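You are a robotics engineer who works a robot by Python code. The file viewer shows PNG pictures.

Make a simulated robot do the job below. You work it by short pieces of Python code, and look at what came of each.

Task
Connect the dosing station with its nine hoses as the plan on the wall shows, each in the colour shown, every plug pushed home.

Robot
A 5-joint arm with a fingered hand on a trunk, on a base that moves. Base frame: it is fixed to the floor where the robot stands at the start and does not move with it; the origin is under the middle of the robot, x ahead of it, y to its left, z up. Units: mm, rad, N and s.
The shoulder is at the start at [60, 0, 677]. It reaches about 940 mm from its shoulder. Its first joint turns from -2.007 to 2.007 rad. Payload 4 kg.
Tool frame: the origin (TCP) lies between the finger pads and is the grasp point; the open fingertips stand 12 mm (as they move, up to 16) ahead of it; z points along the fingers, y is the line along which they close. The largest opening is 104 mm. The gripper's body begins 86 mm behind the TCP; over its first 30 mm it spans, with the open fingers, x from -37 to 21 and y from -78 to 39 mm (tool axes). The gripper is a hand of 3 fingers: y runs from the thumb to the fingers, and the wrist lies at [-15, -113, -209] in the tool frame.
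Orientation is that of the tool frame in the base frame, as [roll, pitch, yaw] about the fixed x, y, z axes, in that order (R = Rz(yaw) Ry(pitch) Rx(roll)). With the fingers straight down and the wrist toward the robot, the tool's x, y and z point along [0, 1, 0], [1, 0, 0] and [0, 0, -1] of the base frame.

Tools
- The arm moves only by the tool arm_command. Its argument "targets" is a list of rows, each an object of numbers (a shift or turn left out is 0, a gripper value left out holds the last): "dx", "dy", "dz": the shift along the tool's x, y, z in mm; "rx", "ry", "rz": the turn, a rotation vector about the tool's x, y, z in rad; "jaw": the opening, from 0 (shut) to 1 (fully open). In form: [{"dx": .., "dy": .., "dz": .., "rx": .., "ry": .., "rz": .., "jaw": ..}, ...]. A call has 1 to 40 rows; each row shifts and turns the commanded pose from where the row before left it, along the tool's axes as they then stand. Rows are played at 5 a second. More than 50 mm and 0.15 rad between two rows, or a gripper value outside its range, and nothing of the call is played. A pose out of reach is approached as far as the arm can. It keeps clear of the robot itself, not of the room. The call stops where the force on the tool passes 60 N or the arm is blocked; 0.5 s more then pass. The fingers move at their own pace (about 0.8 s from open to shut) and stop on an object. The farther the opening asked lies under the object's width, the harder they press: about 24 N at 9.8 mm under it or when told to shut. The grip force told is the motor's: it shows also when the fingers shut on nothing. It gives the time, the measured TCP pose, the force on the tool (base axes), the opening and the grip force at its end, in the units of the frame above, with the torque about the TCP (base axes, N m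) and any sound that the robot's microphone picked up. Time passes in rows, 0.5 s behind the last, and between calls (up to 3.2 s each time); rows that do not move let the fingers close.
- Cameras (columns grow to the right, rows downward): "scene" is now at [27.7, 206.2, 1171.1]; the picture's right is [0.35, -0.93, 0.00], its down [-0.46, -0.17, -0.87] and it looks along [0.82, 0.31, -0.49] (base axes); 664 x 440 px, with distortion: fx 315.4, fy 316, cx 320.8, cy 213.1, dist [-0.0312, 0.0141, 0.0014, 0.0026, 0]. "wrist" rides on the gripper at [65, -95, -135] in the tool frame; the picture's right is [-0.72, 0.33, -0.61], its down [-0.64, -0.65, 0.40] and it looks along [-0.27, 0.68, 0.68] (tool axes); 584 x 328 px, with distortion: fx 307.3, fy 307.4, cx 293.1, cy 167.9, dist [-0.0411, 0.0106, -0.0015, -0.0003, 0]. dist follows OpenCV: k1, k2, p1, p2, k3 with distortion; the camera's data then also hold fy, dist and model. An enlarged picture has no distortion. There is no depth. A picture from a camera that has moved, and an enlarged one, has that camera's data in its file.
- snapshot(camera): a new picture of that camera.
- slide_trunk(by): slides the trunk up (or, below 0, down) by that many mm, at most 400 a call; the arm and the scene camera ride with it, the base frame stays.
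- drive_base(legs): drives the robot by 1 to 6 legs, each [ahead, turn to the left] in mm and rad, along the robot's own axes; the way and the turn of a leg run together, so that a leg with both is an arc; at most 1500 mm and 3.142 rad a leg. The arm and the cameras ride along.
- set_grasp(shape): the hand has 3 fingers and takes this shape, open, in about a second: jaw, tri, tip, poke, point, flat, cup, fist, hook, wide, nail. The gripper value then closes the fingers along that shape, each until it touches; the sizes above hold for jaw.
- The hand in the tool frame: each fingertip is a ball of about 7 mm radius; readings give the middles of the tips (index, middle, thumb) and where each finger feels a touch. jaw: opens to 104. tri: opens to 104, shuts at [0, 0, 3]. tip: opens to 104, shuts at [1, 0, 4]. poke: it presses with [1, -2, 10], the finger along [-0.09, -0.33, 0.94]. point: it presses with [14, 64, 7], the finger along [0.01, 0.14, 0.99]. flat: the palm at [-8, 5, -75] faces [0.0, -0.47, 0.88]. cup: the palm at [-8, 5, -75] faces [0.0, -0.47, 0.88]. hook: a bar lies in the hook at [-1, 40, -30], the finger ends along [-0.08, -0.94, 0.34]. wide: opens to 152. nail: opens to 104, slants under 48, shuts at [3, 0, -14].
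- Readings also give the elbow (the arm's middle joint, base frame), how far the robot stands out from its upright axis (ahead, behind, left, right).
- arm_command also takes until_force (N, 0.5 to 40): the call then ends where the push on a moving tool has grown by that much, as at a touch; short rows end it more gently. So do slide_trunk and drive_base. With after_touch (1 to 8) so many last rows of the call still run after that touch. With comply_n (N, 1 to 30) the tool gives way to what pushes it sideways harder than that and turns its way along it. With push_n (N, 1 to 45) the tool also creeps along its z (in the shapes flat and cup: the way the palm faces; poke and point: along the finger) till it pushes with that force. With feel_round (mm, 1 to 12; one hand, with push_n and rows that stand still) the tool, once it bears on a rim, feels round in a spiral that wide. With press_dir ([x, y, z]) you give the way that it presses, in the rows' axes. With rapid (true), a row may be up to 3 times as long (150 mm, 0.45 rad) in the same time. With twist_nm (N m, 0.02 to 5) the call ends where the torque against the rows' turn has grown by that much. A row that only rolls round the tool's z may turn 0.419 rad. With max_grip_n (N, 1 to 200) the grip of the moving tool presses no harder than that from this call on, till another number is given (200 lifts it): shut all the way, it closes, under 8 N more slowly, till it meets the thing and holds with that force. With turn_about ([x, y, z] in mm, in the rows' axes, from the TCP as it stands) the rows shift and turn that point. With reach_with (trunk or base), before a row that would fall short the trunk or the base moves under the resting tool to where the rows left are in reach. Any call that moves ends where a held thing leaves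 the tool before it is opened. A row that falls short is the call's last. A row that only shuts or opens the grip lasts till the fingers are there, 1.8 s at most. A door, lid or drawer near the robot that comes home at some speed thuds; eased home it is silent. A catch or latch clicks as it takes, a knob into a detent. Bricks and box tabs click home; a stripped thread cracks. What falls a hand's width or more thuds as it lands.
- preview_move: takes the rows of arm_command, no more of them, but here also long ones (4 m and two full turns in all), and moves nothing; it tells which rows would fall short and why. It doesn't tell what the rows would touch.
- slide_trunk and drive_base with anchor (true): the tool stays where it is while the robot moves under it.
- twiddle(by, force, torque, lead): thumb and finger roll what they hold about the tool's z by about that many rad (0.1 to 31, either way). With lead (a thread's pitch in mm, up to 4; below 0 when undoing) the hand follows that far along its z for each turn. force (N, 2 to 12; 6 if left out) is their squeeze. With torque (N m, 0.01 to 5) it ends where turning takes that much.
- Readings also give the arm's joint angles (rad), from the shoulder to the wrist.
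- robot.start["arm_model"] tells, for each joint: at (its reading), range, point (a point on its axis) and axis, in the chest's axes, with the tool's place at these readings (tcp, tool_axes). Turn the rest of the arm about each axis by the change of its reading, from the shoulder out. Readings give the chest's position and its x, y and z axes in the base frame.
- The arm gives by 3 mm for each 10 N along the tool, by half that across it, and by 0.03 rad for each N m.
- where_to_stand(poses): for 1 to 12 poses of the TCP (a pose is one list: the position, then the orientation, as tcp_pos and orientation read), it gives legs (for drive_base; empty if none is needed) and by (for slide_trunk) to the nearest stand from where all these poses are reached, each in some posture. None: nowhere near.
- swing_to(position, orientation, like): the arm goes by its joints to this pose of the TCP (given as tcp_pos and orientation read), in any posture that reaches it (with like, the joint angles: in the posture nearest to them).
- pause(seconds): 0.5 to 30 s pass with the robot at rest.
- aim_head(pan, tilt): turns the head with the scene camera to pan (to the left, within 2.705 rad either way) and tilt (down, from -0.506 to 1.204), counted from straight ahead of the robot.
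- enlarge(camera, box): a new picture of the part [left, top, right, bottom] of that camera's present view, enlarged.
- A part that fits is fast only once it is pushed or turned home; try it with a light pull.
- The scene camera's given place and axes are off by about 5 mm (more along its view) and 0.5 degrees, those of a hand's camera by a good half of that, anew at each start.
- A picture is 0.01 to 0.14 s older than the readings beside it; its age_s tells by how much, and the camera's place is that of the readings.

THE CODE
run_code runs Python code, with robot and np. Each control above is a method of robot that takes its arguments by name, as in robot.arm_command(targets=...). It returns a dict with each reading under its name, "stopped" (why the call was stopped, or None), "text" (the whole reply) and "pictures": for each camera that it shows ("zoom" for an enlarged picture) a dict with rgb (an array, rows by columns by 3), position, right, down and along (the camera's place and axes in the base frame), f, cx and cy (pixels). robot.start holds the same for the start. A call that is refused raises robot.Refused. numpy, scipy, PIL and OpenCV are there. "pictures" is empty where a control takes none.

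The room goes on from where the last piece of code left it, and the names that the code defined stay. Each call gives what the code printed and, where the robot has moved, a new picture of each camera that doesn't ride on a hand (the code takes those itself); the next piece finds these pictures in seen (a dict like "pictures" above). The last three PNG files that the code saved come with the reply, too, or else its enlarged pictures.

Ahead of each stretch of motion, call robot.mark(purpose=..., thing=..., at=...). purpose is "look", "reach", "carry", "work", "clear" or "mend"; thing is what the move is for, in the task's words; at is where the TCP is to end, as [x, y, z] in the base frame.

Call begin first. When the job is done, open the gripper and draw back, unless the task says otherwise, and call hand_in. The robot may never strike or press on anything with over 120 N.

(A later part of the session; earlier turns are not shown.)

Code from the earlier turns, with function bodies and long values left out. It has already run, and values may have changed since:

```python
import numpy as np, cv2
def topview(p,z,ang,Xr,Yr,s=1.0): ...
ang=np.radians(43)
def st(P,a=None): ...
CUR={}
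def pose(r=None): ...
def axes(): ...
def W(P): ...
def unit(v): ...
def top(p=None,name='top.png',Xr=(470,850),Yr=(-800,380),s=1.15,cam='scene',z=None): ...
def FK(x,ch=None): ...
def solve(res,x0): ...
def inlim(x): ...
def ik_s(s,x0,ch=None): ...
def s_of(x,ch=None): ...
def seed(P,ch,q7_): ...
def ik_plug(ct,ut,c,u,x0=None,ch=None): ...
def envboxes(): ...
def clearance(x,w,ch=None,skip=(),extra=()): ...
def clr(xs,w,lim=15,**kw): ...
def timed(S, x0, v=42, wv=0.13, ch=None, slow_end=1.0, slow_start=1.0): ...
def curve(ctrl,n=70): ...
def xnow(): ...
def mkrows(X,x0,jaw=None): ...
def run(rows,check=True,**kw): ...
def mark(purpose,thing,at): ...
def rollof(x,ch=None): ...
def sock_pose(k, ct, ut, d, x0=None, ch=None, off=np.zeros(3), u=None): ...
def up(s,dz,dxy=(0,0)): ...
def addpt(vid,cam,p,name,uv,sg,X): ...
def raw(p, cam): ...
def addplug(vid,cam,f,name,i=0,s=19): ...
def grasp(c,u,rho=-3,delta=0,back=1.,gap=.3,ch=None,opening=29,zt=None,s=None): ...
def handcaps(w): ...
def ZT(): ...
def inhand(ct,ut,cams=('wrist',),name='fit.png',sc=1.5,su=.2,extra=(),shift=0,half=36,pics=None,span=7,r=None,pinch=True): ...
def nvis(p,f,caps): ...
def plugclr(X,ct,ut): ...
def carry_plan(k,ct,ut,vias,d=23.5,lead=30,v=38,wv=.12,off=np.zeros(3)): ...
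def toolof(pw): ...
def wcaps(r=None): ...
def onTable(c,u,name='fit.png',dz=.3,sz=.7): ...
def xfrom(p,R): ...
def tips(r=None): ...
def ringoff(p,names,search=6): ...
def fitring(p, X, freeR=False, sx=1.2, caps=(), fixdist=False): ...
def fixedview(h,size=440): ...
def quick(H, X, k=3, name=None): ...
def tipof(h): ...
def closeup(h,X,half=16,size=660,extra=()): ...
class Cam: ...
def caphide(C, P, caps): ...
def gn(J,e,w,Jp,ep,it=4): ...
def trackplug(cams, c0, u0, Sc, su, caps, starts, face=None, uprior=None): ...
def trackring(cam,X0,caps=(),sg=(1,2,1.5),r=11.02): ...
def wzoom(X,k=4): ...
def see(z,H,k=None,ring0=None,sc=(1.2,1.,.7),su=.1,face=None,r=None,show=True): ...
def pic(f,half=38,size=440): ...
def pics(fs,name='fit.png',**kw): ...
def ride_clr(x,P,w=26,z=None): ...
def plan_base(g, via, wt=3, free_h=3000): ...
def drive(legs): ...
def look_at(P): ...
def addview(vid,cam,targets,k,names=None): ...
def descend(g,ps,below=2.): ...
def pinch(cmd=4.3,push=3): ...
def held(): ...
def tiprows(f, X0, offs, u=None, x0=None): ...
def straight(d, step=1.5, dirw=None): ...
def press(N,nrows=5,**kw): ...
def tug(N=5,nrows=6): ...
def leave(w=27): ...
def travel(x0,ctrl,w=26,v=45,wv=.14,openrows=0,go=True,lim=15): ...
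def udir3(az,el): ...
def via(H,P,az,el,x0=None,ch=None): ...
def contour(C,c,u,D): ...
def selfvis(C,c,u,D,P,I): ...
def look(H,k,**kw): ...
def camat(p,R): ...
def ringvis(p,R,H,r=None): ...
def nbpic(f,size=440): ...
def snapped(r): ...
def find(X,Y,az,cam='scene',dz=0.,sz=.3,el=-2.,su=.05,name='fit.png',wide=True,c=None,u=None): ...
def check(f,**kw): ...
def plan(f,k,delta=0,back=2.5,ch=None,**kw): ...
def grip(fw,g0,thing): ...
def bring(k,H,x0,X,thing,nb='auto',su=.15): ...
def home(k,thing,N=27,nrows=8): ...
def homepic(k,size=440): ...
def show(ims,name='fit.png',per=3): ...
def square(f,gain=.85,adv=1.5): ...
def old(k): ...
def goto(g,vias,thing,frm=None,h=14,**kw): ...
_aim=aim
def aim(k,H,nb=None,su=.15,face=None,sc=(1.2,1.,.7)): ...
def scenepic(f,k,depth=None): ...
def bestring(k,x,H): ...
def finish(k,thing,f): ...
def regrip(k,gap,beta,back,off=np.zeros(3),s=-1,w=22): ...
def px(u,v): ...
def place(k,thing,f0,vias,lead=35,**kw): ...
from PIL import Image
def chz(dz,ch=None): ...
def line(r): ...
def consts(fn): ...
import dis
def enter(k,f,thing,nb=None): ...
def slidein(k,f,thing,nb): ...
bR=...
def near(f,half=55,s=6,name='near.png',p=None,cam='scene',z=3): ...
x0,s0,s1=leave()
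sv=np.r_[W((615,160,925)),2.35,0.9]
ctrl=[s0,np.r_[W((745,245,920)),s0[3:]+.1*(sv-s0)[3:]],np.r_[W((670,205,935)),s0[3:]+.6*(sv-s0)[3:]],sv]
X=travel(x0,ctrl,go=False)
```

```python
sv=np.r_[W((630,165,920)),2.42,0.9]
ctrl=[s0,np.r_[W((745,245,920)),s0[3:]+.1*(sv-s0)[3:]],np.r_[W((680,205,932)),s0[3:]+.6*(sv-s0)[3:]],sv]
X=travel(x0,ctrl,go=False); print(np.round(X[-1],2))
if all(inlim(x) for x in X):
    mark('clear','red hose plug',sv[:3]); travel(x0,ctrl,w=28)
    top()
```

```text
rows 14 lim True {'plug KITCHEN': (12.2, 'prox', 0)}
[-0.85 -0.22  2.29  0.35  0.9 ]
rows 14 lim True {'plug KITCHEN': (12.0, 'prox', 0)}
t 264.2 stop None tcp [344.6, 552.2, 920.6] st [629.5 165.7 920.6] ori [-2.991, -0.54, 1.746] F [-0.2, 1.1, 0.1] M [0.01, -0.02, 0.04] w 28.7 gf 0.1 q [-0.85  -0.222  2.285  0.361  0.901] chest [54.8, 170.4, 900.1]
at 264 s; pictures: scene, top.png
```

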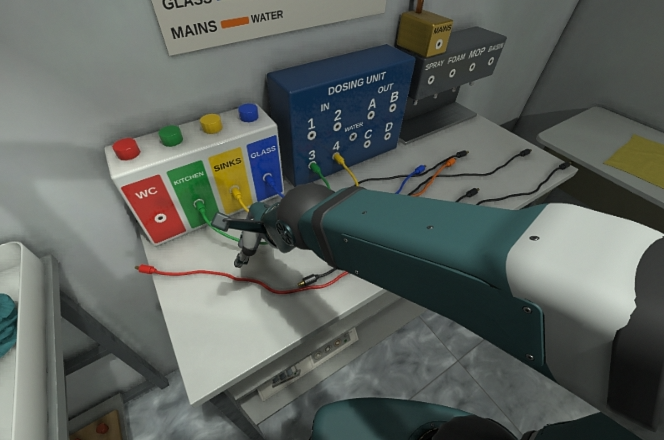

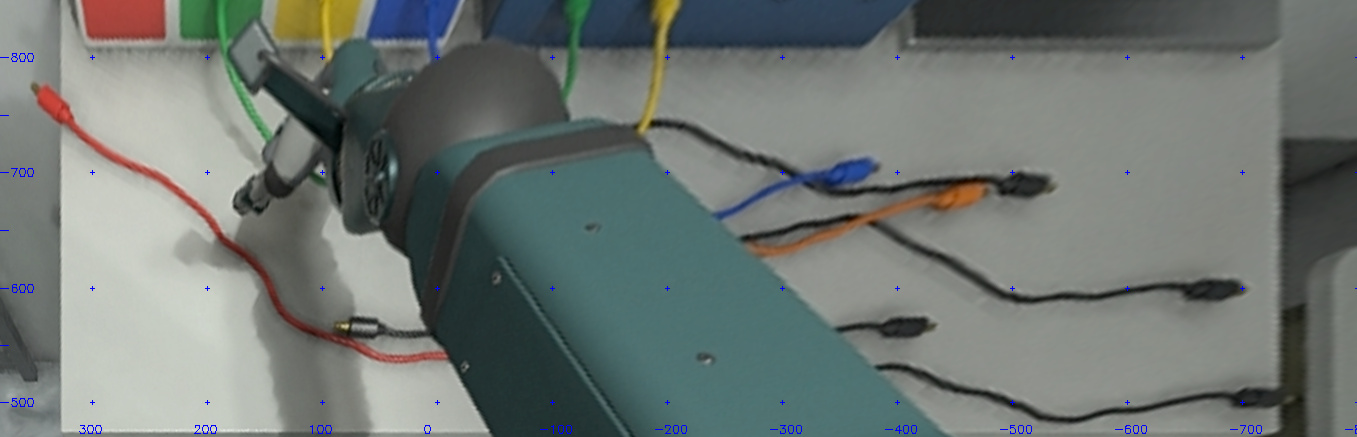

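```python
bR=find(701,-359,-81,su=.02,name=None); k1R=find(688,-510,-94,name=None); oR=find(680,-453,-78,name=None)
show([bR['im'],k1R['im'],oR['im']])
z=robot.enlarge(camera='scene',box=[375,135,485,208])['pictures']['zoom']; Image.fromarray(np.clip(255*(z['rgb']/255.)**.7,0,255).astype(np.uint8)).resize((1328,880),Image.LANCZOS).save('z.png')
Image.fromarray(near(bR)).save('near.png')
for d in (-7,-4,0): plan(bR,'2',d)
for d in (-4,0,4): plan(k1R,'SPRAY',d)
```

```text
plug [ 701.2 -358.7  829.7] az -80.4 el -2.4 [136] 0.98 shift [0.2 0.3 0. ]
plug [ 689.1 -509.3  829.7] az -96.5 el -0.5 [137] 0.97 shift [1.1 0.7 0. ]
plug [ 679.5 -453.5  829.7] az -78.6 el -2.8 [129] 0.96 shift [-0.5 -0.5  0. ]
grasp [-0.016  0.424  1.811  0.006 -0.933] s -1.0 beta 41.5 True {'table': (0.3, 'ttip', 0)} | home [-0.391  0.299  1.539  0.721 -2.389] True roll 55.0 {'unit': (1.1, 'ttip', 0)}
grasp [-0.021  0.415  1.862 -0.094 -1.013] s -1.0 beta 46.4 True {'table': (0.3, 'ttip', 0)} | home [-0.388  0.263  1.621  0.611 -2.481] True roll 59.0 {'unit': (1.1, 'ttip', 0)}
grasp [-0.026  0.411  1.941 -0.27  -1.133] s -1.0 beta 54.6 True {'table': (0.0, 'ttip', 0)} | home [-0.382  0.219  1.742  0.436 -2.655] True roll 67.0 {'unit': (1.2, 'ttip', 0)}
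grasp [ 0.16   0.7    1.323  0.265 -0.854] s -1.0 beta 35.1 True {'table': (0.3, 'ttip', 0)} | home [-0.011  0.8    0.653  1.07  -2.729] True roll 66.0 {'disp': (1.1, 'ttip', 0), 'mains': (14.9, 'tprox', 0)}
grasp [ 0.156  0.676  1.402  0.146 -0.956] s -1.0 beta 40.9 True {'table': (0.3, 'ttip', 0)} | home [-0.006  0.674  0.928  0.814 -2.858] True roll 74.0 {'disp': (1.1, 'ttip', 0), 'mains': (17.2, 'tprox', 0)}
grasp [ 0.151  0.654  1.493 -0.008 -1.069] s -1.0 beta 48.2 True {'table': (0.2, 'ttip', 0)} | home [ 0.002  0.585  1.157  0.537 -3.046] False roll 84.0 {'disp': (1.1, 'ttip', 0)}
at 264 s; pictures: fit.png, z.png, near.png
```

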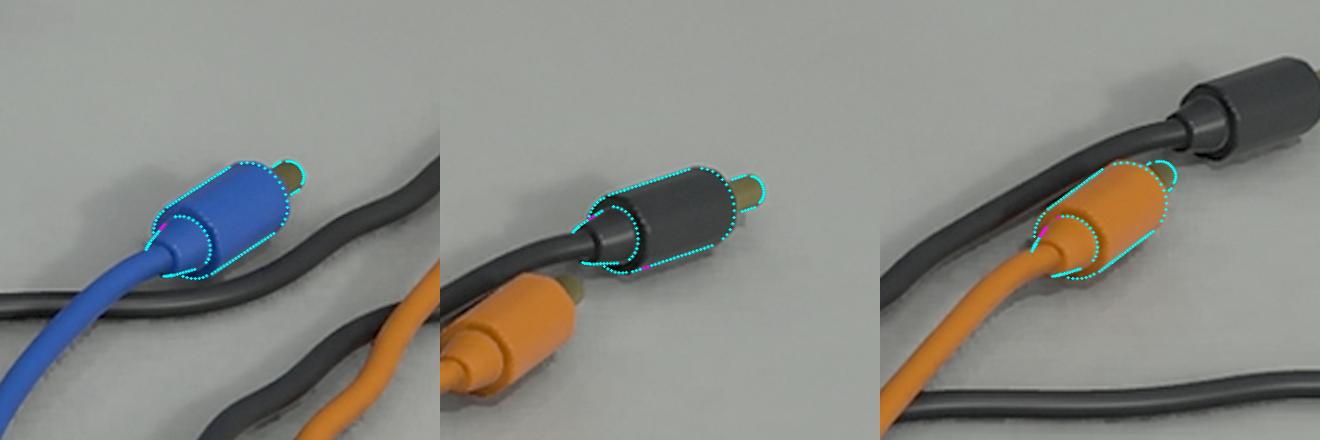

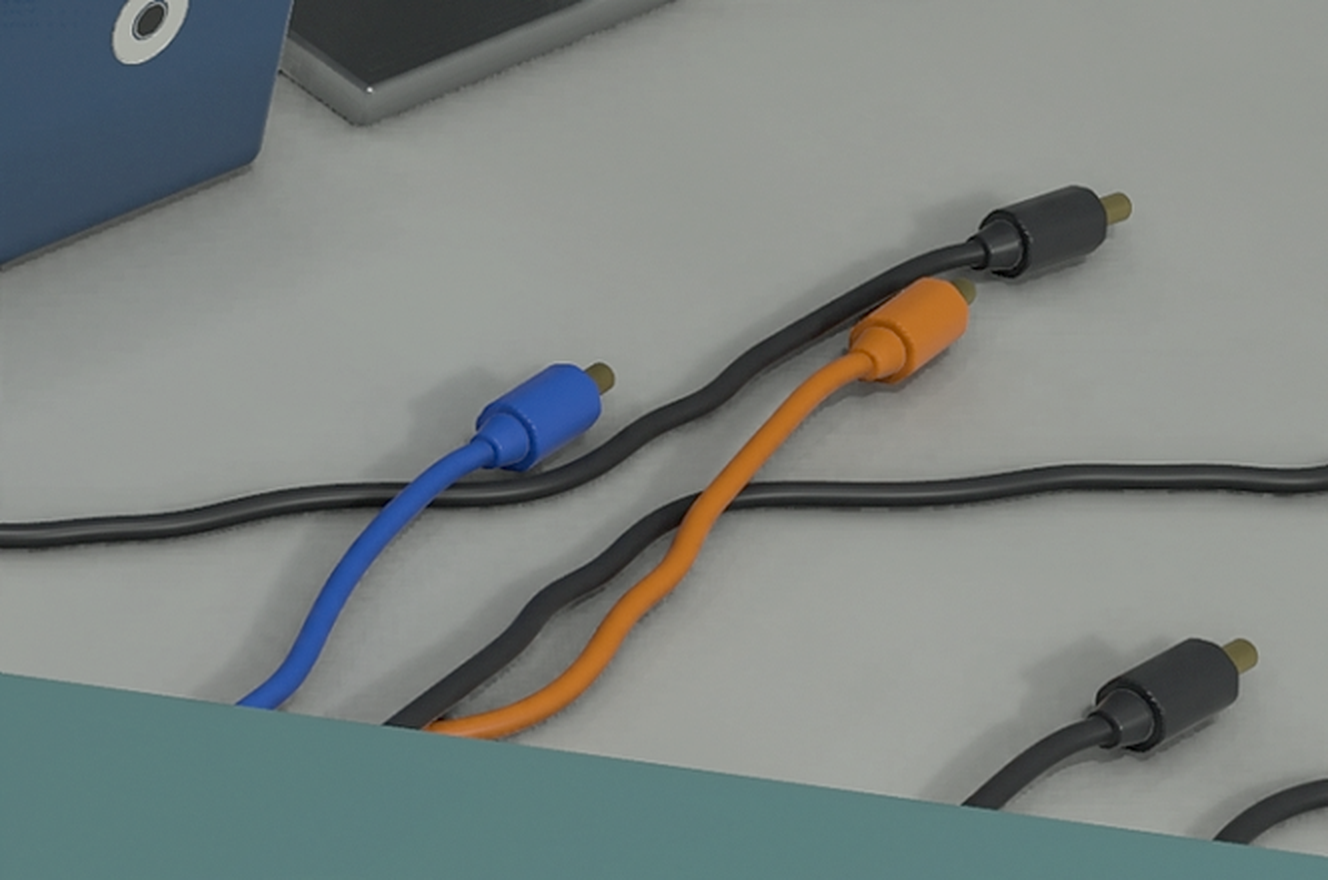

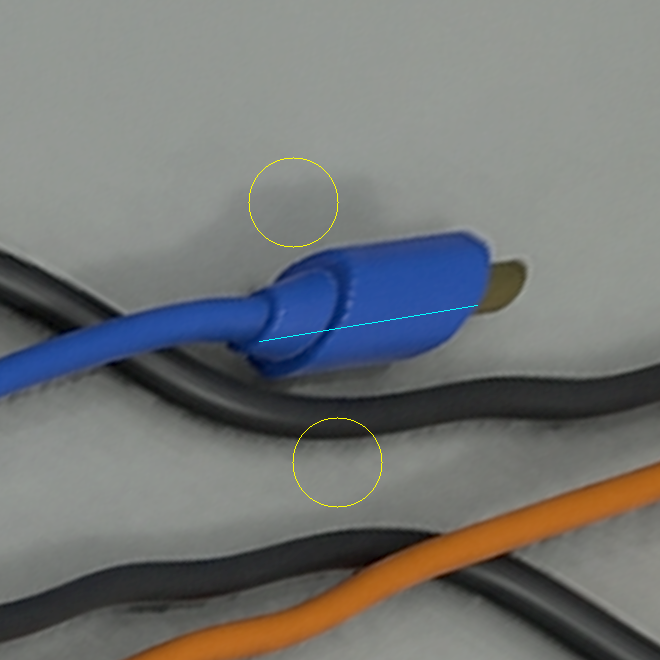

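```python
def cd(fn):
    out=[]
    for i in dis.get_instructions(fn):
        o=i.opname
        if o in('RESUME','PUSH_NULL','EXTENDED_ARG','TO_BOOL','POP_TOP','NOP'): continue
        a=i.argrepr.replace(' + NULL|self','').replace(' + NULL','')
        if o.startswith('LOAD_ATTR'): out.append('.'+a)
        elif o.startswith('LOAD'): out.append(a)
        elif o.startswith('STORE_FAST_LOAD'): out.append('=>'+a.replace(', ','; '))
        elif o.startswith('STORE'): out.append('=>'+a+';')
        elif o=='BINARY_OP' or o=='COMPARE_OP': out.append(a)
        elif o=='BINARY_SUBSCR': out.append('[]')
        elif o.startswith('CALL'): out.append('C%s'%(i.arg if i.arg is not None else ''))
        else: out.append(o.lower()[:12]+(str(i.arg) if o.startswith('BUILD') else ''))
    print(fn.__name__+':',' '.join(out),'\n')
for fn in (grip,descend,pinch,grasp,plan,look,bring,aim,_aim,home,regrip,travel,leave,carry_plan): cd(fn)
```

```text
=>sg; xfrom ps C0 =>x0; timed curve s_of x0 C1 up sg, below unary_negati C2 build_list2 12 C2 x0 6 ('v',) C3 =>X; run mkrows X, x0 C2 3 ('until_force',) C2 =>r; pose C0 unpack_seque =>p, R; print '   at touch' st p, sg None 3 binary_slice - C1 .round 1 C1 C2 r return_value 

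pinch: pose C0 unpack_seque =>p, R; R .T build_list0 (0, 0, -1) list_extend @ get_iter v swap build_list0 swap get_iter for_iter =>v; float v C1 list_append jump_backwar end_for =>dn; =>v; run dict C0 dict cmd 104 / ('jaw',) C1 build_list2 False push, dn 200 ('check', 'push_n', 'press_dir', 'max_grip_n') C5 =>r; tips C0 r return_value swap swap =>v; reraise 

grasp: make_cell make_cell make_cell make_cell make_cell make_cell make_cell make_cell make_cell ch copy pop_jump_if_ chest C0 =>ch; Rot .from_euler 'z' delta True ('degrees',) C3 .apply unit u 0 [] u 1 [] 0 build_list3 C1 C1 =>uh; c ch 0 [] ch 1 [] build_list0 (60, 0, 0) list_extend @ + - =>rad; s copy pop_jump_if_ np .sign np .cross rad uh C2 2 [] C1 =>s; np .radians rho C1 =>rho; s np .cross uh build_list0 (0, 0, 1.0) list_extend C2 * =>yh; yh np .cos rho C1 * np .array 0 0 np .sin rho C1 build_list3 C1 + =>y; np .array 0 opening 2 / 7 + 0 build_list3 C1 =>yt; zt pop_jump_if_ ZT C0 jump_forward zt =>zt; back c ch gap uh y yh yt zt build_tuple9 <code object res at 0x7f5c929d3670, file "<string>", line 8> make_functio set_function =>res; solve res seed c ch 0 C3 C2 unpack_seque =>x, e; FK x ch C2 unpack_seque =>p, R; R .T Rot .from_euler 'z' delta True ('degrees',) C3 .apply u C1 @ =>ut; R .T c p - @ =>ct; np .cross ut build_list0 (0, 1, 0) list_extend C2 =>d; d np .sign d 2 [] C1 unary_negati *= =>d; dict x, s ut ct round np .degrees np .arcsin ut 2 [] C1 C1 1 C2 FI FT build_tuple2 get_iter t swap build_list0 swap get_iter for_iter =>t; round float t ct - d @ C1 1 C2 list_append jump_backwar end_for swap =>t; bool inlim x C1 copy pop_jump_if_ e 0.05 < C1 ('x', 's', 'ut', 'ct', 'beta', 'h', 'ok') C7 return_value swap swap =>t; reraise 

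plan: grasp f 'c' [] f 'u' [] build_tuple2 delta 0 26 back, ch ('delta', 'gap', 'opening', 'back', 'ch') build_const_5 kw dict_merge C1 =>g; sock_pose k, g 'ct' [] g 'ut' [] -4 ch ('ch',) C5 unpack_seque =>xs, e; print 'grasp' g 'x' [] 's' g 's' [] 'beta' g 'beta' [] g 'ok' [] clr g 'x' [] 26 20 ch ('ch',) C4 '| home' xs inlim xs C1 copy pop_jump_if_ e 0.1 < 'roll' rollof xs, ch C2 .round C0 clr xs 14 20 ch ('ch',) C4 C14 dict () delta, back ('delta', 'back') build_const_2 kw dict_merge C1 g 'kw' =>; g return_value 

look: pose C0 unpack_seque =>p, R; see wzoom p, R H 'ct' [] H 'ut' [] 0 [] 0 bool(>) pop_jump_if_ 13 jump_forward 0 H 'ut' [] * + @ + kw .pop 'zk' 4 C2 C2 H, k build_tuple3 build_map0 kw dict_merge C1 return_value 

bring: build_list0 =>F; nb 'auto' bool(==) pop_jump_if_ bestring k, X -1 [] H C3 jump_forward nb =>nb; mkrows X, x0 C2 =>rows; len rows C1 40 bool(<=) pop_jump_if_ all <code object <genexpr> at 0x7f5c9144d830, file "<string>", line 25> make_functio X get_iter C0 C1 pop_jump_if_ 'every row' robot .preview_move rows ('targets',) C1 'text' [] contains_op pop_jump_if_  raise_vararg mark 'carry' thing FK X -1 [] C1 0 [] C3 run rows False ('check',) C2 =>r; tips C0 aim k, H nb, su (1.2, 1, 0.5) ('su', 'sc') C5 =>f; F .append f C1 r 'stopped' [] pop_jump_if_ held C0 pop_jump_if_ f 'frac' [] 0.65 bool(<) pop_jump_if_ nb pop_jump_if_ f 'ring' [] 'n' [] 30 bool(<) pop_jump_if_ abs f 'err' [] 0 [] 7.5 + C1 4.5 bool(>) pop_jump_if_ np .hypot f 'err' [] 1 None binary_slice C0 9 bool(>) pop_jump_if_ print 'NOT INSERTING' C1 F return_value F slidein k, f thing, nb C4 + return_value 

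aim: nb pop_jump_if_ H 'ut' [] 0 [] 0 bool(>) pop_jump_if_ _aim k, H nb, su face, sc C6 return_value look H None su, face sc ('su', 'face', 'sc') C5 =>f; f 'pose' [] 0 [] =>pp; pp pose C0 0 [] + FK qnow C0 IDX [] C1 0 [] + 3 / =>pa; SOCK k [] pp + pa - W build_list0 (-0.4, 0.5, -0.5) list_extend C1 + =>X; dict X 0 0 np .zeros (0, 3) C1 ('X', 'n', 'of', 'pts') C4 f 'ring' =>; st f 'c' [] 25.2 f 'u' [] * + X - C1 f 'err' =>; print '   by pose: tip-ring' f 'err' [] .round 1 C1 'pose dev' st pp, pa - C1 .round 1 C1 C4 f return_value 

aim: nb None k build_tuple2 contains_op pop_jump_if_ look H, k su, face sc ('su', 'face', 'sc') C5 return_value pose C0 unpack_seque =>p, R; wzoom p, R H 'ct' [] @ + 4 C2 =>z1; wzoom SOCK nb [] 4 C2 =>z2; see z1, H None su, face sc ('su', 'face', 'sc') C6 =>f; toolof z2 C1 unpack_seque =>p2, R2; Cam corr z2 'wrist' C2 C1 =>cam; trackring cam SOCK nb [] wcaps CUR p2, R2 C3 (1.2, 1.5, 1.2) ('sg',) C4 =>rg; f 'pose' [] unpack_seque =>p1; =>R1; p1 R1 R2 .T rg 'X' [] SOCK k [] + SOCK nb [] - p2 - @ @ + =>X; dict X rg 'n' [] rg 'of' [] np .zeros (0, 3) C1 ('X', 'n', 'of', 'pts') C4 f 'ring' =>; st f 'c' [] 25.2 f 'u' [] * + X - C1 f 'err' =>; cam .p rg build_tuple2 f 'nb' =>; print '   ring' nb st rg 'X' [] SOCK nb [] - C1 .round 1 C1 rg 'n' [] rg 'of' [] 'tip-ring' f 'err' [] .round 1 C1 C7 f return_value 

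home: mark 'work' thing SOCK k [] 12 axes C0 0 [] * - C3 press N, nrows C2 =>r; snapped r C1 =>ok; ok pop_jump_if_ held C0 pop_jump_if_ press N 2 + 4 C2 =>r; snapped r C1 =>ok; ok pop_jump_if_ print 'NO SNAP' C1 return_const tug 4 6 C2 mark 'clear' thing pose C0 0 [] C3 run dict 0.25 ('jaw',) C1 build_list1 False ('check',) C2 thing DONE k =>; return_const 

regrip: axes C0 0 [] =>n; xnow C0 =>x0; FK x0 C1 unpack_seque =>p, R; max 0 float np .array CUR 'force' [] C1 n @ C1 unary_negati C2 =>fn; 0.15 fn * =>ex; fn 2 bool(>) pop_jump_if_ straight 0.42 fn * ex + unary_negati 5 C2 jump_forward build_list0 =>rows; np .radians beta C1 =>b; np .array s np .cos b C1 * 0 np .sin b C1 build_list3 C1 =>ut; np .array build_list0 (0.3, -0.3, 3.0) list_extend C1 back, ut * + =>ct; ik_plug np .zeros 3 C1 R .T n @ p, n ex * - n, x0 C5 unpack_seque =>x1; =>e; sock_pose k ct ut, gap x1 off ('off',) C6 unpack_seque =>xs; =>e; timed curve s_of x1 C1 s_of xs C1 build_list2 15 C2 x1 8 0.09 ('v', 'wv') C4 =>X; rows dict w 104 / ('jaw',) C1 build_list1 mkrows X x1 C2 + += =>rows; sock_pose k ct ut -6 xs C5 unpack_seque =>xh; =>e; print st FK xs C1 0 [] C1 xs 'roll' rollof xs C1 .round C0 clr X w 12 C3 'home' clr xh 14 12 C3 C7 rows dict ct ut ('ct', 'ut') C2 build_tuple2 return_value 

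travel: timed curve ctrl 90 C2 x0, v wv ('v', 'wv') C4 =>X; clr X, w lim C3 =>c; print 'rows' len X C1 'lim' all <code object <genexpr> at 0x7f5c9144dd30, file "<string>", line 7> make_functio X get_iter C0 C1 c C5 range openrows C1 get_iter i swap build_list0 swap get_iter for_iter =>i; dict w 104 / ('jaw',) C1 list_append jump_backwar end_for swap =>i; mkrows X, x0 w C3 + =>rows; go pop_jump_if_ all <code object <genexpr> at 0x7f5c9144de30, file "<string>", line 10> make_functio X get_iter C0 C1 pop_jump_if_  raise_vararg run rows C1 return_value X return_value swap swap =>i; reraise 

leave: xnow C0 =>x0; s_of x0 C1 =>s0; FK x0 C1 unpack_seque =>p, R; axes C0 0 [] =>n; R None None build_slice2 2 build_tuple2 [] unary_negati =>d; unit d, d n @ n * - C1 =>d; x0, s0 s0 np .r_ 38 d * 14 n * - 0 0 build_tuple3 [] + build_tuple3 return_value 

carry_plan: xnow C0 =>x0; sock_pose k, ct ut, d off ('off',) C5 unpack_seque =>xs, e; e 0.05 bool(<) pop_jump_if_ inlim xs C1 pop_jump_if_  xs, e build_tuple2 C0 raise_vararg sock_pose k, ct ut, d lead + xs, off ('off',) C6 unpack_seque =>xl, e; s_of x0 C1 =>s0; s_of xl C1 =>sl; s_of xs C1 =>ss; s0 build_list1 =>ctrl; vias get_iter for_iter unpack_seque =>P; =>a; ctrl .append np .r_ W P C1 s0 3 None binary_slice sl, s0 - 3 None binary_slice a * + build_tuple2 [] C1 jump_backwar end_for timed curve ctrl sl, ss build_list2 + 90 C2 x0, v wv ('v', 'wv') C4 =>X; sock_pose k, ct ut 0 xs C5 unpack_seque =>xh; =>e; print 'rows' len X C1 'lim' all <code object <genexpr> at 0x7f5c9144d130, file "<string>", line 14> make_functio X get_iter C0 C1 'path' clr X 14 20 C3 'pin gap' plugclr X ct, ut C3 'home' clr xh 14 20 C3 'roll' rollof xh C1 .round C0 'q' xh C14 x0 X build_tuple2 return_value
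at 264 s; pictures: none, as the robot has not moved
```

```python
print(handcaps(26))
cd(clr); cd(grip); cd(held); cd(timed); cd(curve)
```

```text
[('tip', array([ 0.5, 19.5,  3.5]), array([ 0.5, 19.5,  3.5]), 7.0), ('dist', array([ 1.25 , 22.825, -4.25 ]), array([  2.  ,  26.15, -12.  ]), 7.8), ('mid', array([  2.  ,  26.15, -12.  ]), array([  4.   ,  40.975, -30.   ]), 8.5), ('prox', array([  4.   ,  40.975, -30.   ]), array([ 10.,  30., -68.]), 9.5), ('m1', array([ -6.,  30., -68.]), array([ -8.,  24., -30.]), 9.5), ('m2', array([ -8.,  24., -30.]), array([ -8.5,   1. , -27. ]), 8.5), ('ttip', array([  0. , -19.5,   3.3]), array([  0. , -19.5,   3.3]), 9.3), ('tdist', array([ -0.5  , -27.188,  -7.65 ]), array([ -1.   , -34.875, -18.6  ]), 9.5), ('tprox', array([ -1.   , -34.875, -18.6  ]), array([ -1.   , -38.525, -48.   ]), 11.0), ('thenar', array([ -0.85 , -37.996, -54.3  ]), array([  0., -35., -90.]), 18.0), ('palm', array([ -2.,  14., -84.]), array([  -8.,  -30., -115.]), 26.0), ('wrist', array([ -15.,  -65., -145.]), array([ -15., -113., -209.]), 48.0), ('cam', array([  67.,  -99., -140.]), array([  67.,  -99., -140.]), 17.0), ('brk', array([  60.,  -99., -140.]), array([  15.,  -85., -150.]), 8.0)]
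clr: np .atleast_2d xs C1 =>xs; build_map0 =>best; enumerate xs C1 get_iter for_iter unpack_seque =>i, x; clearance x, w build_tuple2 build_map0 kw dict_merge C1 .items C0 get_iter for_iter unpack_seque =>k; unpack_seque =>d, n; d, best .get k, lim build_tuple1 C2 0 [] bool(<) pop_jump_if_ jump_backwar round float d C1 1 C2 str n C1 i build_tuple3 best, k =>; jump_backwar end_for jump_backwar end_for best return_value 

grip: FK g0 'x' [] C1 1 [] None None build_slice2 1 build_tuple2 [] =>y; grasp fw 'c' [] 0.5 unit y 0 [] y 1 [] 0 build_list3 C1 * - fw 'u' [] build_tuple2 0 26 ('gap', 'opening') build_const_2 g0 'kw' [] dict_merge C1 =>g; mark 'reach' thing FK g 'x' [] C1 0 [] C3 descend g, fw 'pose' [] C2 pinch 0.8 C1 look dict g 'ct' [] build_list0 (0, -0.5, -0.5) list_extend + g 'ut' [] ('ct', 'ut') C2 None (2, 1.5, 0.6) ('sc',) C3 return_value 

held: CUR .get 'touch' C1 =>t; bool t C1 copy pop_jump_if_ t 0 [] None is_op copy pop_jump_if_ t 2 [] None is_op return_value 

timed: ch copy pop_jump_if_ chest C0 =>ch; build_list0 =>X; x0 =>x; S get_iter for_iter =>s; ik_s s, x ch C3 =>x; X .append x C1 jump_backwar end_for np .array X C1 =>X; X get_iter x swap build_list0 swap get_iter for_iter =>x; FK x, ch C2 list_append jump_backwar end_for =>PR; =>x; np .array zip PR, PR 1 None binary_slice C2 get_iter a b swap build_list0 swap get_iter for_iter unpack_seque =>a, b; np .linalg .norm b 0 [] a 0 [] - C1 list_append jump_backwar end_for swap =>b; =>a; C1 =>dp; np .array zip PR, PR 1 None binary_slice C2 get_iter a b swap build_list0 swap get_iter for_iter unpack_seque =>a, b; Rot .from_matrix a 1 [] .T b 1 [] @ C1 .magnitude C0 list_append jump_backwar end_for swap =>b; =>a; C1 =>dr; np .maximum np .maximum dp, v / dr, wv / C2 1e-09 C2 =>m; np .r_ 0 np .cumsum m C1 build_tuple2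 [] =>L; L 1 None binary_slice L None -1 binary_slice + 2 / =>mid; np .minimum 1 np .minimum np .sqrt 0.6 slow_start * mid * C1 np .sqrt 0.44 slow_end * L -1 [] mid - * C1 C2 C2 =>sp; np .r_ 0 np .cumsum m np .maximum sp 0.001 C2 / C1 build_tuple2 [] =>T; max int np .ceil T -1 [] C1 C1 1 C2 =>N; np .linspace 0 T -1 [] N 1 + C3 1 None binary_slice =>tt; build_list0 =>out; tt get_iter for_iter =>t; np .array range 5 C1 get_iter j swap build_list0 swap get_iter for_iter =>j; np .interp t T S None None build_slice2 j build_tuple2 [] C3 list_append jump_backwar end_for swap =>j; C1 =>s; out .append ik_s s, X min np .searchsorted T t C2 len X C1 1 - C2 [] ch C3 C1 jump_backwar end_for np .array out C1 return_value swap swap =>x; reraise swap swap =>b; =>a; reraise swap swap =>b; =>a; reraise swap swap =>j; reraise 

curve: np .array ctrl float C2 =>ctrl; min 2 len ctrl C1 1 - C2 =>k; np .r_ np .zeros k C1 np .linspace 0 1 len ctrl C1 k - 1 + C3 np .ones k C1 build_tuple3 [] =>kn; BSpline kn, ctrl k C3 1 np .cos np .linspace 0 np .pi n C3 C1 - 2 / C1 return_value
at 264 s; pictures: none, as the robot has not moved
```

```python
def segd(a,b,c,d,n=12):
    A=np.linspace(a,b,n);B=np.linspace(c,d,n); return np.linalg.norm(A[:,None]-B[None],axis=2).min()
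def plugpts(f):
    c,u=f['c'],f['u']; e1=unit(np.cross(u,[0,0,1.])); e2=np.cross(u,e1); P=[]
    for s_,r in [(s_,8.2) for s_ in np.linspace(-11.8,11.8,9)]+[(s_,3.45) for s_ in np.linspace(12,25.2,5)]+[(-16,5),(-20,4)]:
        for a in np.linspace(0,2*np.pi,20,endpoint=False): P.append(c+s_*u+r*(np.cos(a)*e1+np.sin(a)*e2))
    return np.array(P)
def ptclr(X,P,w=26,ch=None):
    best=(1e9,)
    for i,x in enumerate(np.atleast_2d(X)):
        p,R=FK(x,ch); Q=(P-p)@R
        for n,a,b,r in handcaps(w):
            d=b-a; t=np.clip((Q-a)@d/max(d@d,1e-9),0,1); m=np.linalg.norm(Q-a-t[:,None]*d,axis=1).min()-r
            if m<best[0]: best=(round(float(m),1),n,i)
    return best
g=plan(bR,'2',-6.5); sg=s_of(g['x'])
def off(s,dX,dY,dz=0): return np.r_[s[:3]+W((dX,dY,dz))-W((0,0,0)),s[3:]]
def thumb(x,w=26): p,R=FK(x); return st(p+R@np.array([0,-w/2-6.5,3.3]))
print(thumb(g['x']))
sc=[off(sg,22,-46,.5),off(sg,4,-40,.5),off(sg,-3,-24,.5),off(sg,-2.5,-8,.5),off(sg,0,0,.5)]
xs=ik_s(sc[0],g['x']); Xs=timed(curve(sc),xs,8,.1)
print(np.round([thumb(x) for x in [xs]+list(Xs)],1)); print(ptclr([xs]+list(Xs),plugpts(bR)),ptclr(Xs,plugpts(oR)))
```

```text
grasp [-0.017  0.422  1.819 -0.009 -0.946] s -1.0 beta 42.3 True {'table': (0.3, 'ttip', 0)} | home [-0.391  0.293  1.553  0.703 -2.402] True roll 56.0 {'unit': (1.1, 'ttip', 0)}
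[ 681.559 -357.325  830.879]
[[ 703.5 -402.7  831.4]
 [ 702.3 -402.3  831.4]
 [ 699.2 -401.1  831.4]
 [ 694.2 -398.9  831.4]
 [ 688.  -395.3  831.4]
 [ 682.8 -390.1  831.4]
 [ 680.  -383.3  831.4]
 [ 678.8 -376.1  831.4]
 [ 679.  -369.4  831.4]
 [ 679.8 -364.1  831.4]
 [ 680.6 -360.4  831.4]
 [ 681.3 -358.1  831.4]
 [ 681.6 -357.3  831.4]]
(0.1, 'tip', 8) (27.9, 'ttip', 2)
at 264 s; pictures: none, as the robot has not moved
```

```python
sc=[off(sg,23.5,-46),off(sg,5,-40),off(sg,-1,-24),off(sg,-1,-8),off(sg,0,0)]
x0=xnow(); s0=s_of(x0)
ctrl=[s0,np.r_[W((675,-20,950)),s0[3:]+.35*(sg-s0)[3:]],np.r_[W((715,-370,935)),s0[3:]+.95*(sg-s0)[3:]],up(sc[0],45),up(sc[0],9)]
X=travel(x0,ctrl,w=29,go=False); print(ptclr(X,plugpts(bR),29),ptclr(timed(curve(sc),xs,8,.1),plugpts(bR),29))
assert all(inlim(x) for x in X)
mark('reach','blue hose plug',sg[:3]); travel(x0,ctrl,w=29)
x1=xnow(); r=run(mkrows(timed(curve([s_of(x1),up(sc[0],-2.5)],12),x1,6),x1),until_force=3)
x2=xnow(); s2=s_of(x2); print(np.round(st(s2[:3])-st(sc[0][:3]),1),np.round(thumb(x2,29),1))
Image.fromarray(wzoom(W((700,-385,825)),2)['rgb']).save('z.png')
```

```text
rows 18 lim True {'table': (9.3, 'ttip', 17)}
(11.3, 'ttip', 17) (3.0, 'tip', 7)
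rows 18 lim True {'table': (9.3, 'ttip', 17)}
t 268.1 stop None tcp [802.8, 204.2, 838.0] st [ 724.4 -401.8  838. ] ori [3.133, 0.694, 2.339] F [0.7, 1.0, -0.2] M [0.0, 0.03, 0.0] w 28.7 gf 0.0 q [ 0.014  0.534  1.616  0.077 -0.941] chest [54.8, 170.3, 900.1]
t 269.3 stop None tcp [800.5, 208.8, 831.8] st [ 725.9 -396.9  831.8] ori [3.141, 0.688, 2.347] F [-0.1, 0.0, 0.9] M [-0.01, -0.01, -0.02] w 28.7 gf 0.2 q [ 0.012  0.543  1.62   0.072 -0.939] chest [54.8, 170.3, 900.1]
[ 1.6  2.9 -1.3] [ 705.1 -399.8  829.6]
at 269 s; pictures: scene, z.png
```

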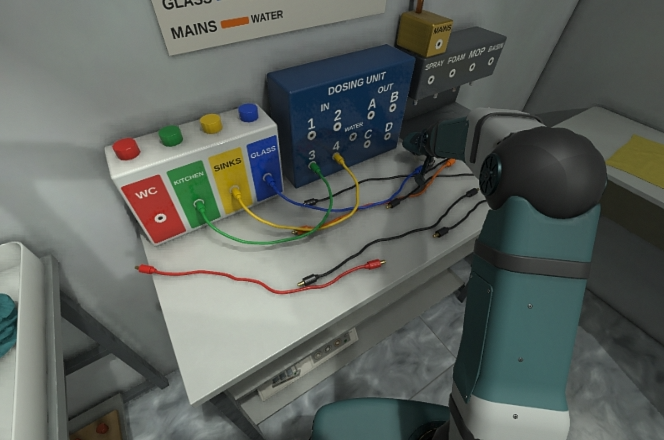

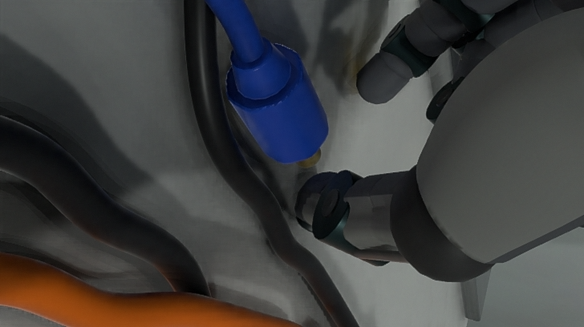

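```python
S6=robot.snapshot(camera='scene')['pictures']['scene']; top(name='top.png')
rR=find(*px(375,264)[:2],-90,name=None); k3L=find(564,66,83,name=None)
sc2=[s2]+[up(s_,-.4) for s_ in (off(sg,5,-42),off(sg,-1,-25),off(sg,-1,-8),off(sg,0,0))]
Xs=timed(curve(sc2),x2,7,.1); print(ptclr(Xs,plugpts(bR),29))
run(mkrows(Xs,x2),until_force=6)
fw=check(bR,name=None); Image.fromarray(wzoom(bR['c'],2.5)['rgb']).save('z.png'); show([fw['im'],rR['im'],k3L['im']])
```

```text
plug [528.  -64.2 829.7] az -103.3 el -3.2 [149] 0.99 shift [2.1 2.6 0. ]
plug [565.4  65.4 829.7] az 84.3 el -1.1 [131] 0.9 shift [ 1.4 -0.6  0. ]
(3.1, 'tip', 8)
t 272.7 stop None tcp [752.2, 221.7, 832.4] st [ 699.6 -354.4  832.4] ori [3.139, 0.705, 2.383] F [0.3, 0.0, -0.1] M [0.02, 0.01, 0.0] w 29.4 gf 0.1 q [-0.016  0.419  1.826 -0.021 -0.955] chest [54.8, 170.3, 900.1]
plug [ 699.5 -359.6  829.7] az -79.2 el -6.6 [50] 0.46 shift [-1.6 -0.9 -0. ]
at 273 s; pictures: scene, top.png, z.png, fit.png
```

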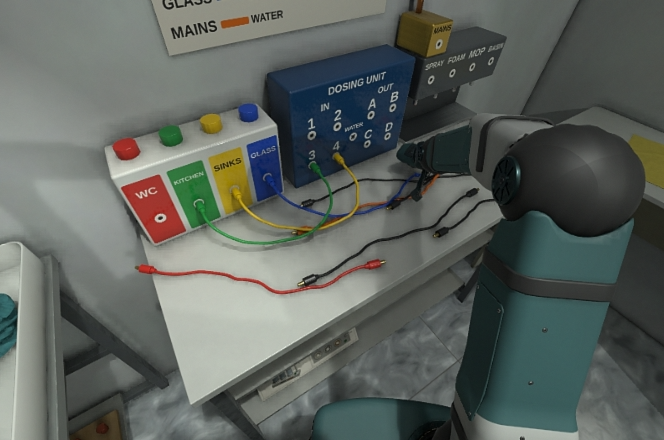

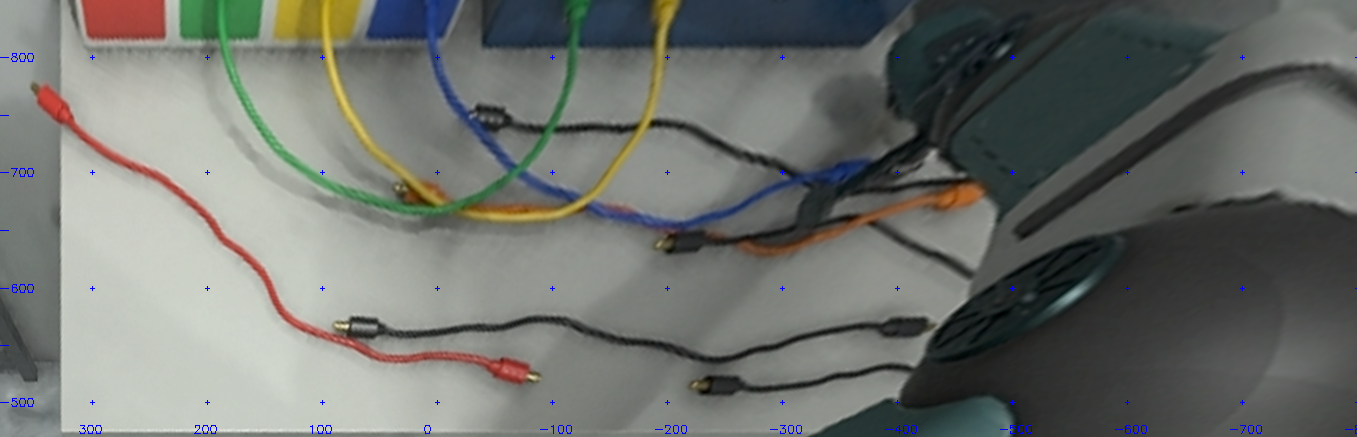

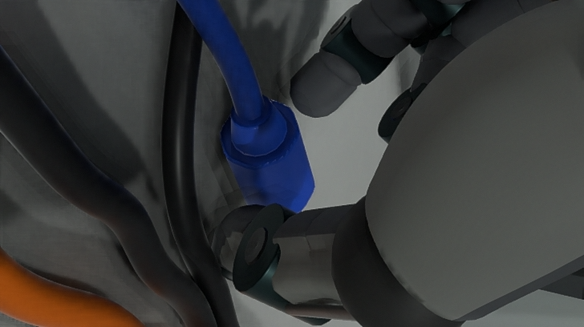

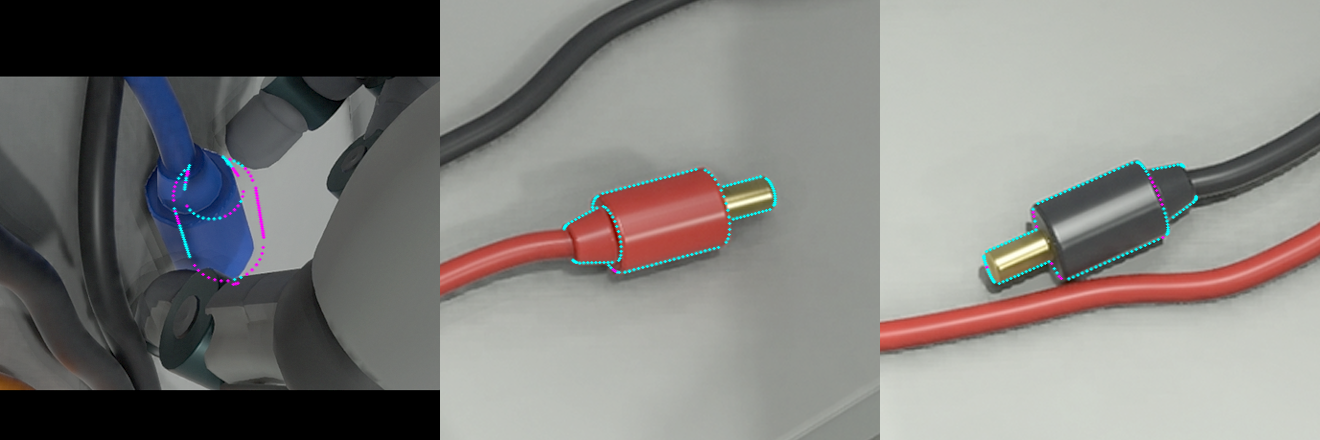

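```python
ims=[];FS=[]
for X_,az in ((696,-74),(695,-70),(697,-78)):
    f=find(X_,-359,az,cam='wrist',su=.03,name=None); ims.append(f['im']);FS.append(f)
f=find(696,-359,-74,cam='scene',su=.03,name=None); ims.append(f['im'])
show(ims)
```

```text
plug [ 692.8 -351.3  829.7] az -81.1 el -2.2 [89] 0.85 shift [-3.2  7.7  0.1]
plug [ 692.9 -351.3  829.7] az -81.6 el -2.0 [95] 0.9 shift [-2.1  7.7  0.1]
plug [ 692.8 -351.1  829.7] az -80.6 el -2.6 [88] 0.83 shift [-4.2  7.9  0.1]
plug [ 693.9 -350.8  829.7] az -77.9 el 1.3 [64] 0.45 shift [-2.1  8.2  0. ]
at 273 s; pictures: fit.png
```

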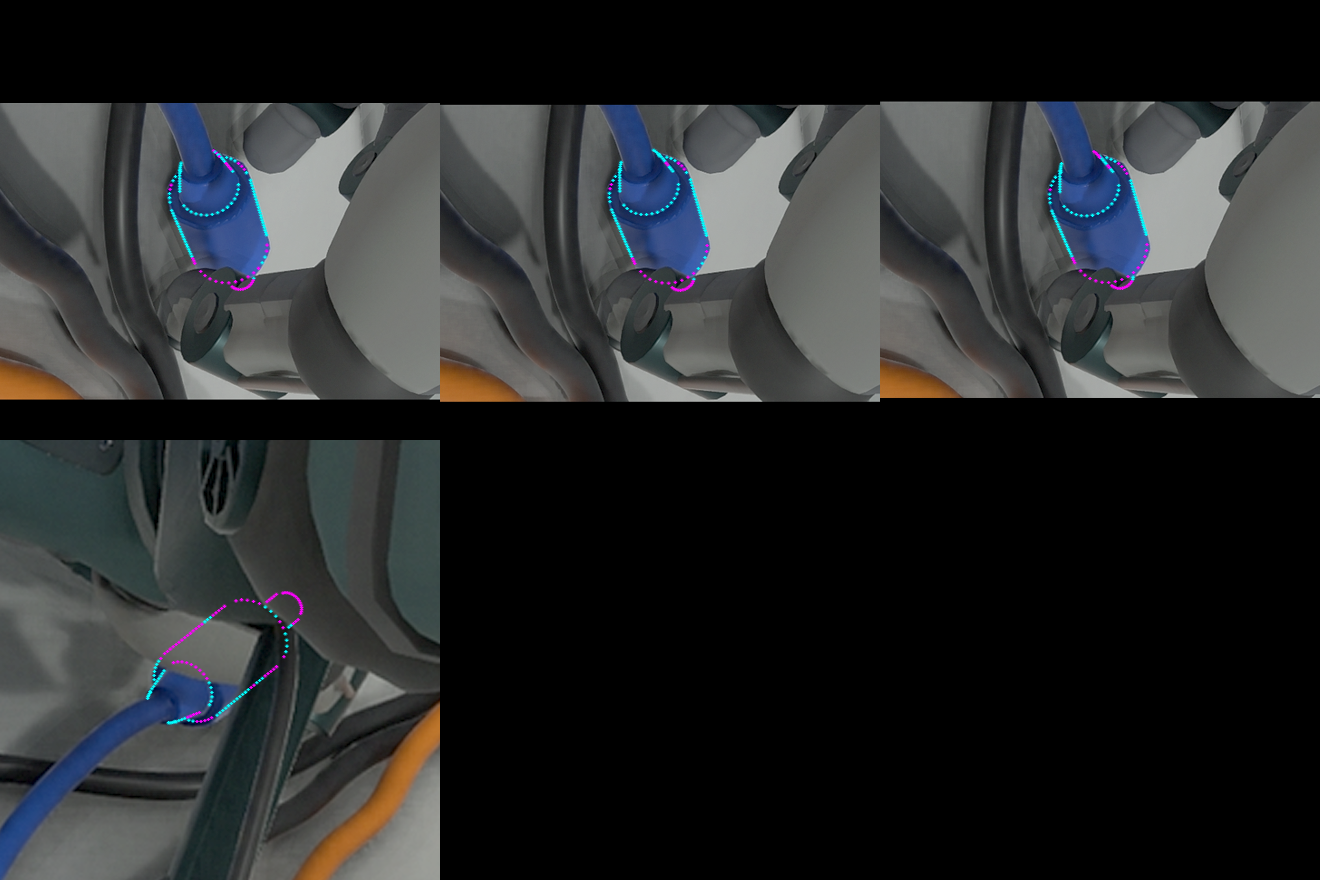

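```python
fw=FS[1]
Image.fromarray(near(fw)).save('near.png')
g=plan(fw,'2',-5)
print(np.round(thumb(xnow(),29),1),np.round(thumb(g['x'],29),1),np.round(st(FK(g['x'])[0]),1),np.round(st(pose()[0]),1),CUR.get('touch'),CUR['fingertips'])
```

```text
grasp [-0.019  0.394  1.866 -0.033 -0.952] s -1.0 beta 42.2 True {'table': (0.3, 'ttip', 0)} | home [-0.391  0.294  1.551  0.705 -2.401] True roll 56.0 {'unit': (1.1, 'ttip', 0)}
[ 678.9 -357.8  830.3] [ 671.7 -350.2  830.9] [ 692.6 -346.8  833.4] [ 699.6 -354.4  832.4] None [[0.3, 21.7, 5.0], [-7.3, -4.2, -48.4], [-0.2, -23.3, 2.5]]
at 273 s; pictures: near.png
```

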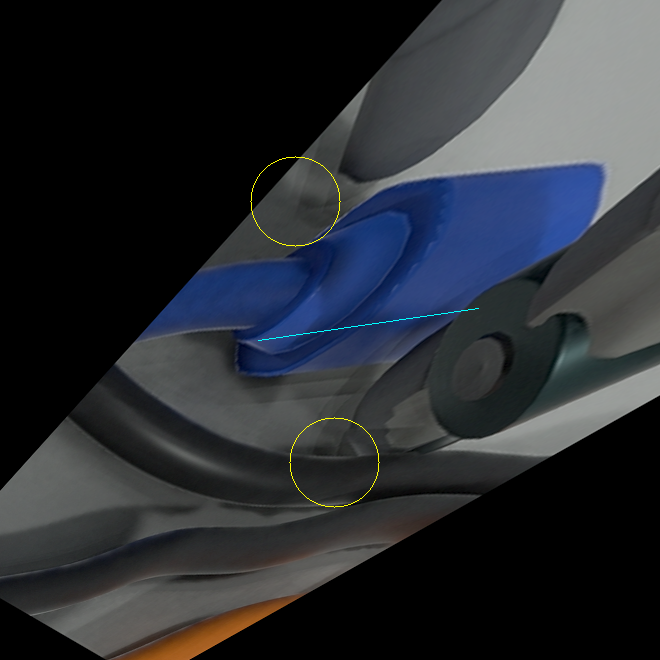

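```python
def regrasp(fw,g0):
    y=FK(g0['x'])[1][:,1]
    return grasp(fw['c']-.5*unit([y[0],y[1],0]),fw['u'],gap=0,opening=26,**g0['kw'])
def holdfit(g): return look(dict(ct=g['ct']+[0,-.5,-.5],ut=g['ut']),None,sc=(2,1.5,.6))
g2=regrasp(fw,g); x1=xfrom(*fw['pose']); s1=s_of(x1); se=s_of(g2['x']); se[2]=s1[2]+.2
Xs=timed(curve([s1,se],12),x1,5,.1)
run(mkrows(Xs,x1,np.linspace(25.5,22.5,len(Xs))),until_force=6)
pinch(.8); f0=holdfit(g2)
im=wzoom(fw['c'],3)['rgb']; Image.fromarray(im).save('z.png'); show([pic(f0)])
```

```text
t 274.3 stop None tcp [741.4, 223.3, 832.1] st [ 692.8 -345.8  832.1] ori [3.137, 0.703, 2.385] F [0.0, 0.0, -0.1] M [0.04, -0.02, -0.02] w 23.3 gf 0.1 q [-0.021  0.391  1.868 -0.033 -0.951] chest [54.7, 170.3, 900.1]
t 276.1 stop None tcp [742.0, 223.8, 831.9] st [ 693.6 -345.8  831.9] ori [3.14, 0.702, 2.386] F [0.8, 0.4, 4.4] M [0.02, -0.08, 0.01] w 8.0 gf 23.8 q [-0.021  0.394  1.864 -0.031 -0.951] chest [54.6, 170.2, 900.2]
  > mean force: [0.22, -0.01, 2.1]
  > touch: [[1.9, 9.4, 6.1], -, [-0.3, -7.7, 3.4]]
   tips [0.7, 12.0, 4.4] [-1.6, -12.8, 2.7] mid [-7.8, -4.6, -55.9]
in hand [1.47 1.13 2.92] beta 42.2 yaw 1.9 az -84.7 el -1.9 inl [81] 0.89
at 276 s; pictures: scene, z.png, fit.png
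```

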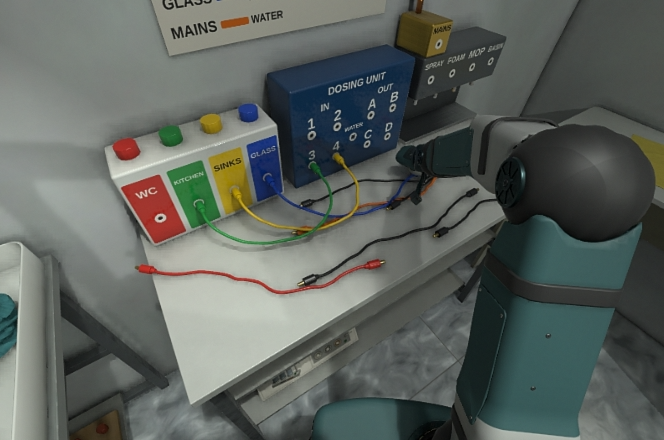

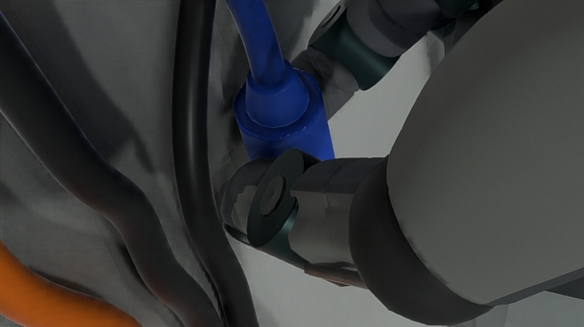

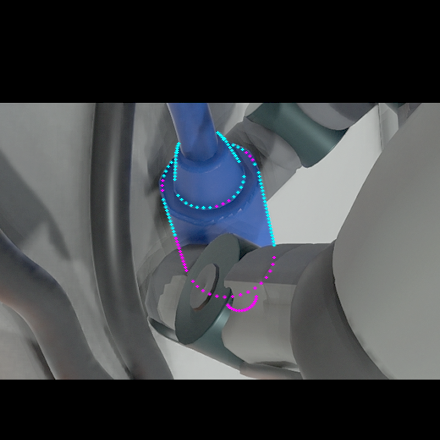

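```python
ft=find(692.5,-349,-84,cam='wrist',su=.04,name=None)
p,R=ft['pose']; ct=R.T@(ft['c']-p); ut=R.T@ft['u']; print(np.round(ct,2),np.round(ut,3),np.round(st(p),1), 'g2',np.round(g2['ct'],2),np.round(g2['ut'],3))
print(np.round(st(f0['c']),1))
tp=np.array([0.3,0,3.5]); print('pinch ahead of centre',(tp-ct)@ut,(tp-f0['ct'])@f0['ut'])
show([ft['im']])
```

```text
plug [ 693.4 -344.9  829.7] az -82.9 el -3.1 [90] 0.99 shift [ 0.9  4.1 -0. ]
[ 2.93 -0.64  0.18] [-0.725  0.066  0.685] [ 694.1 -347.   831.7] g2 [-1.08 -0.    5.7 ] [-0.74  -0.     0.672]
[ 695.3 -347.7  828.5]
pinch ahead of centre 4.2251659862129705 1.2203843451111027
at 276 s; pictures: fit.png
```

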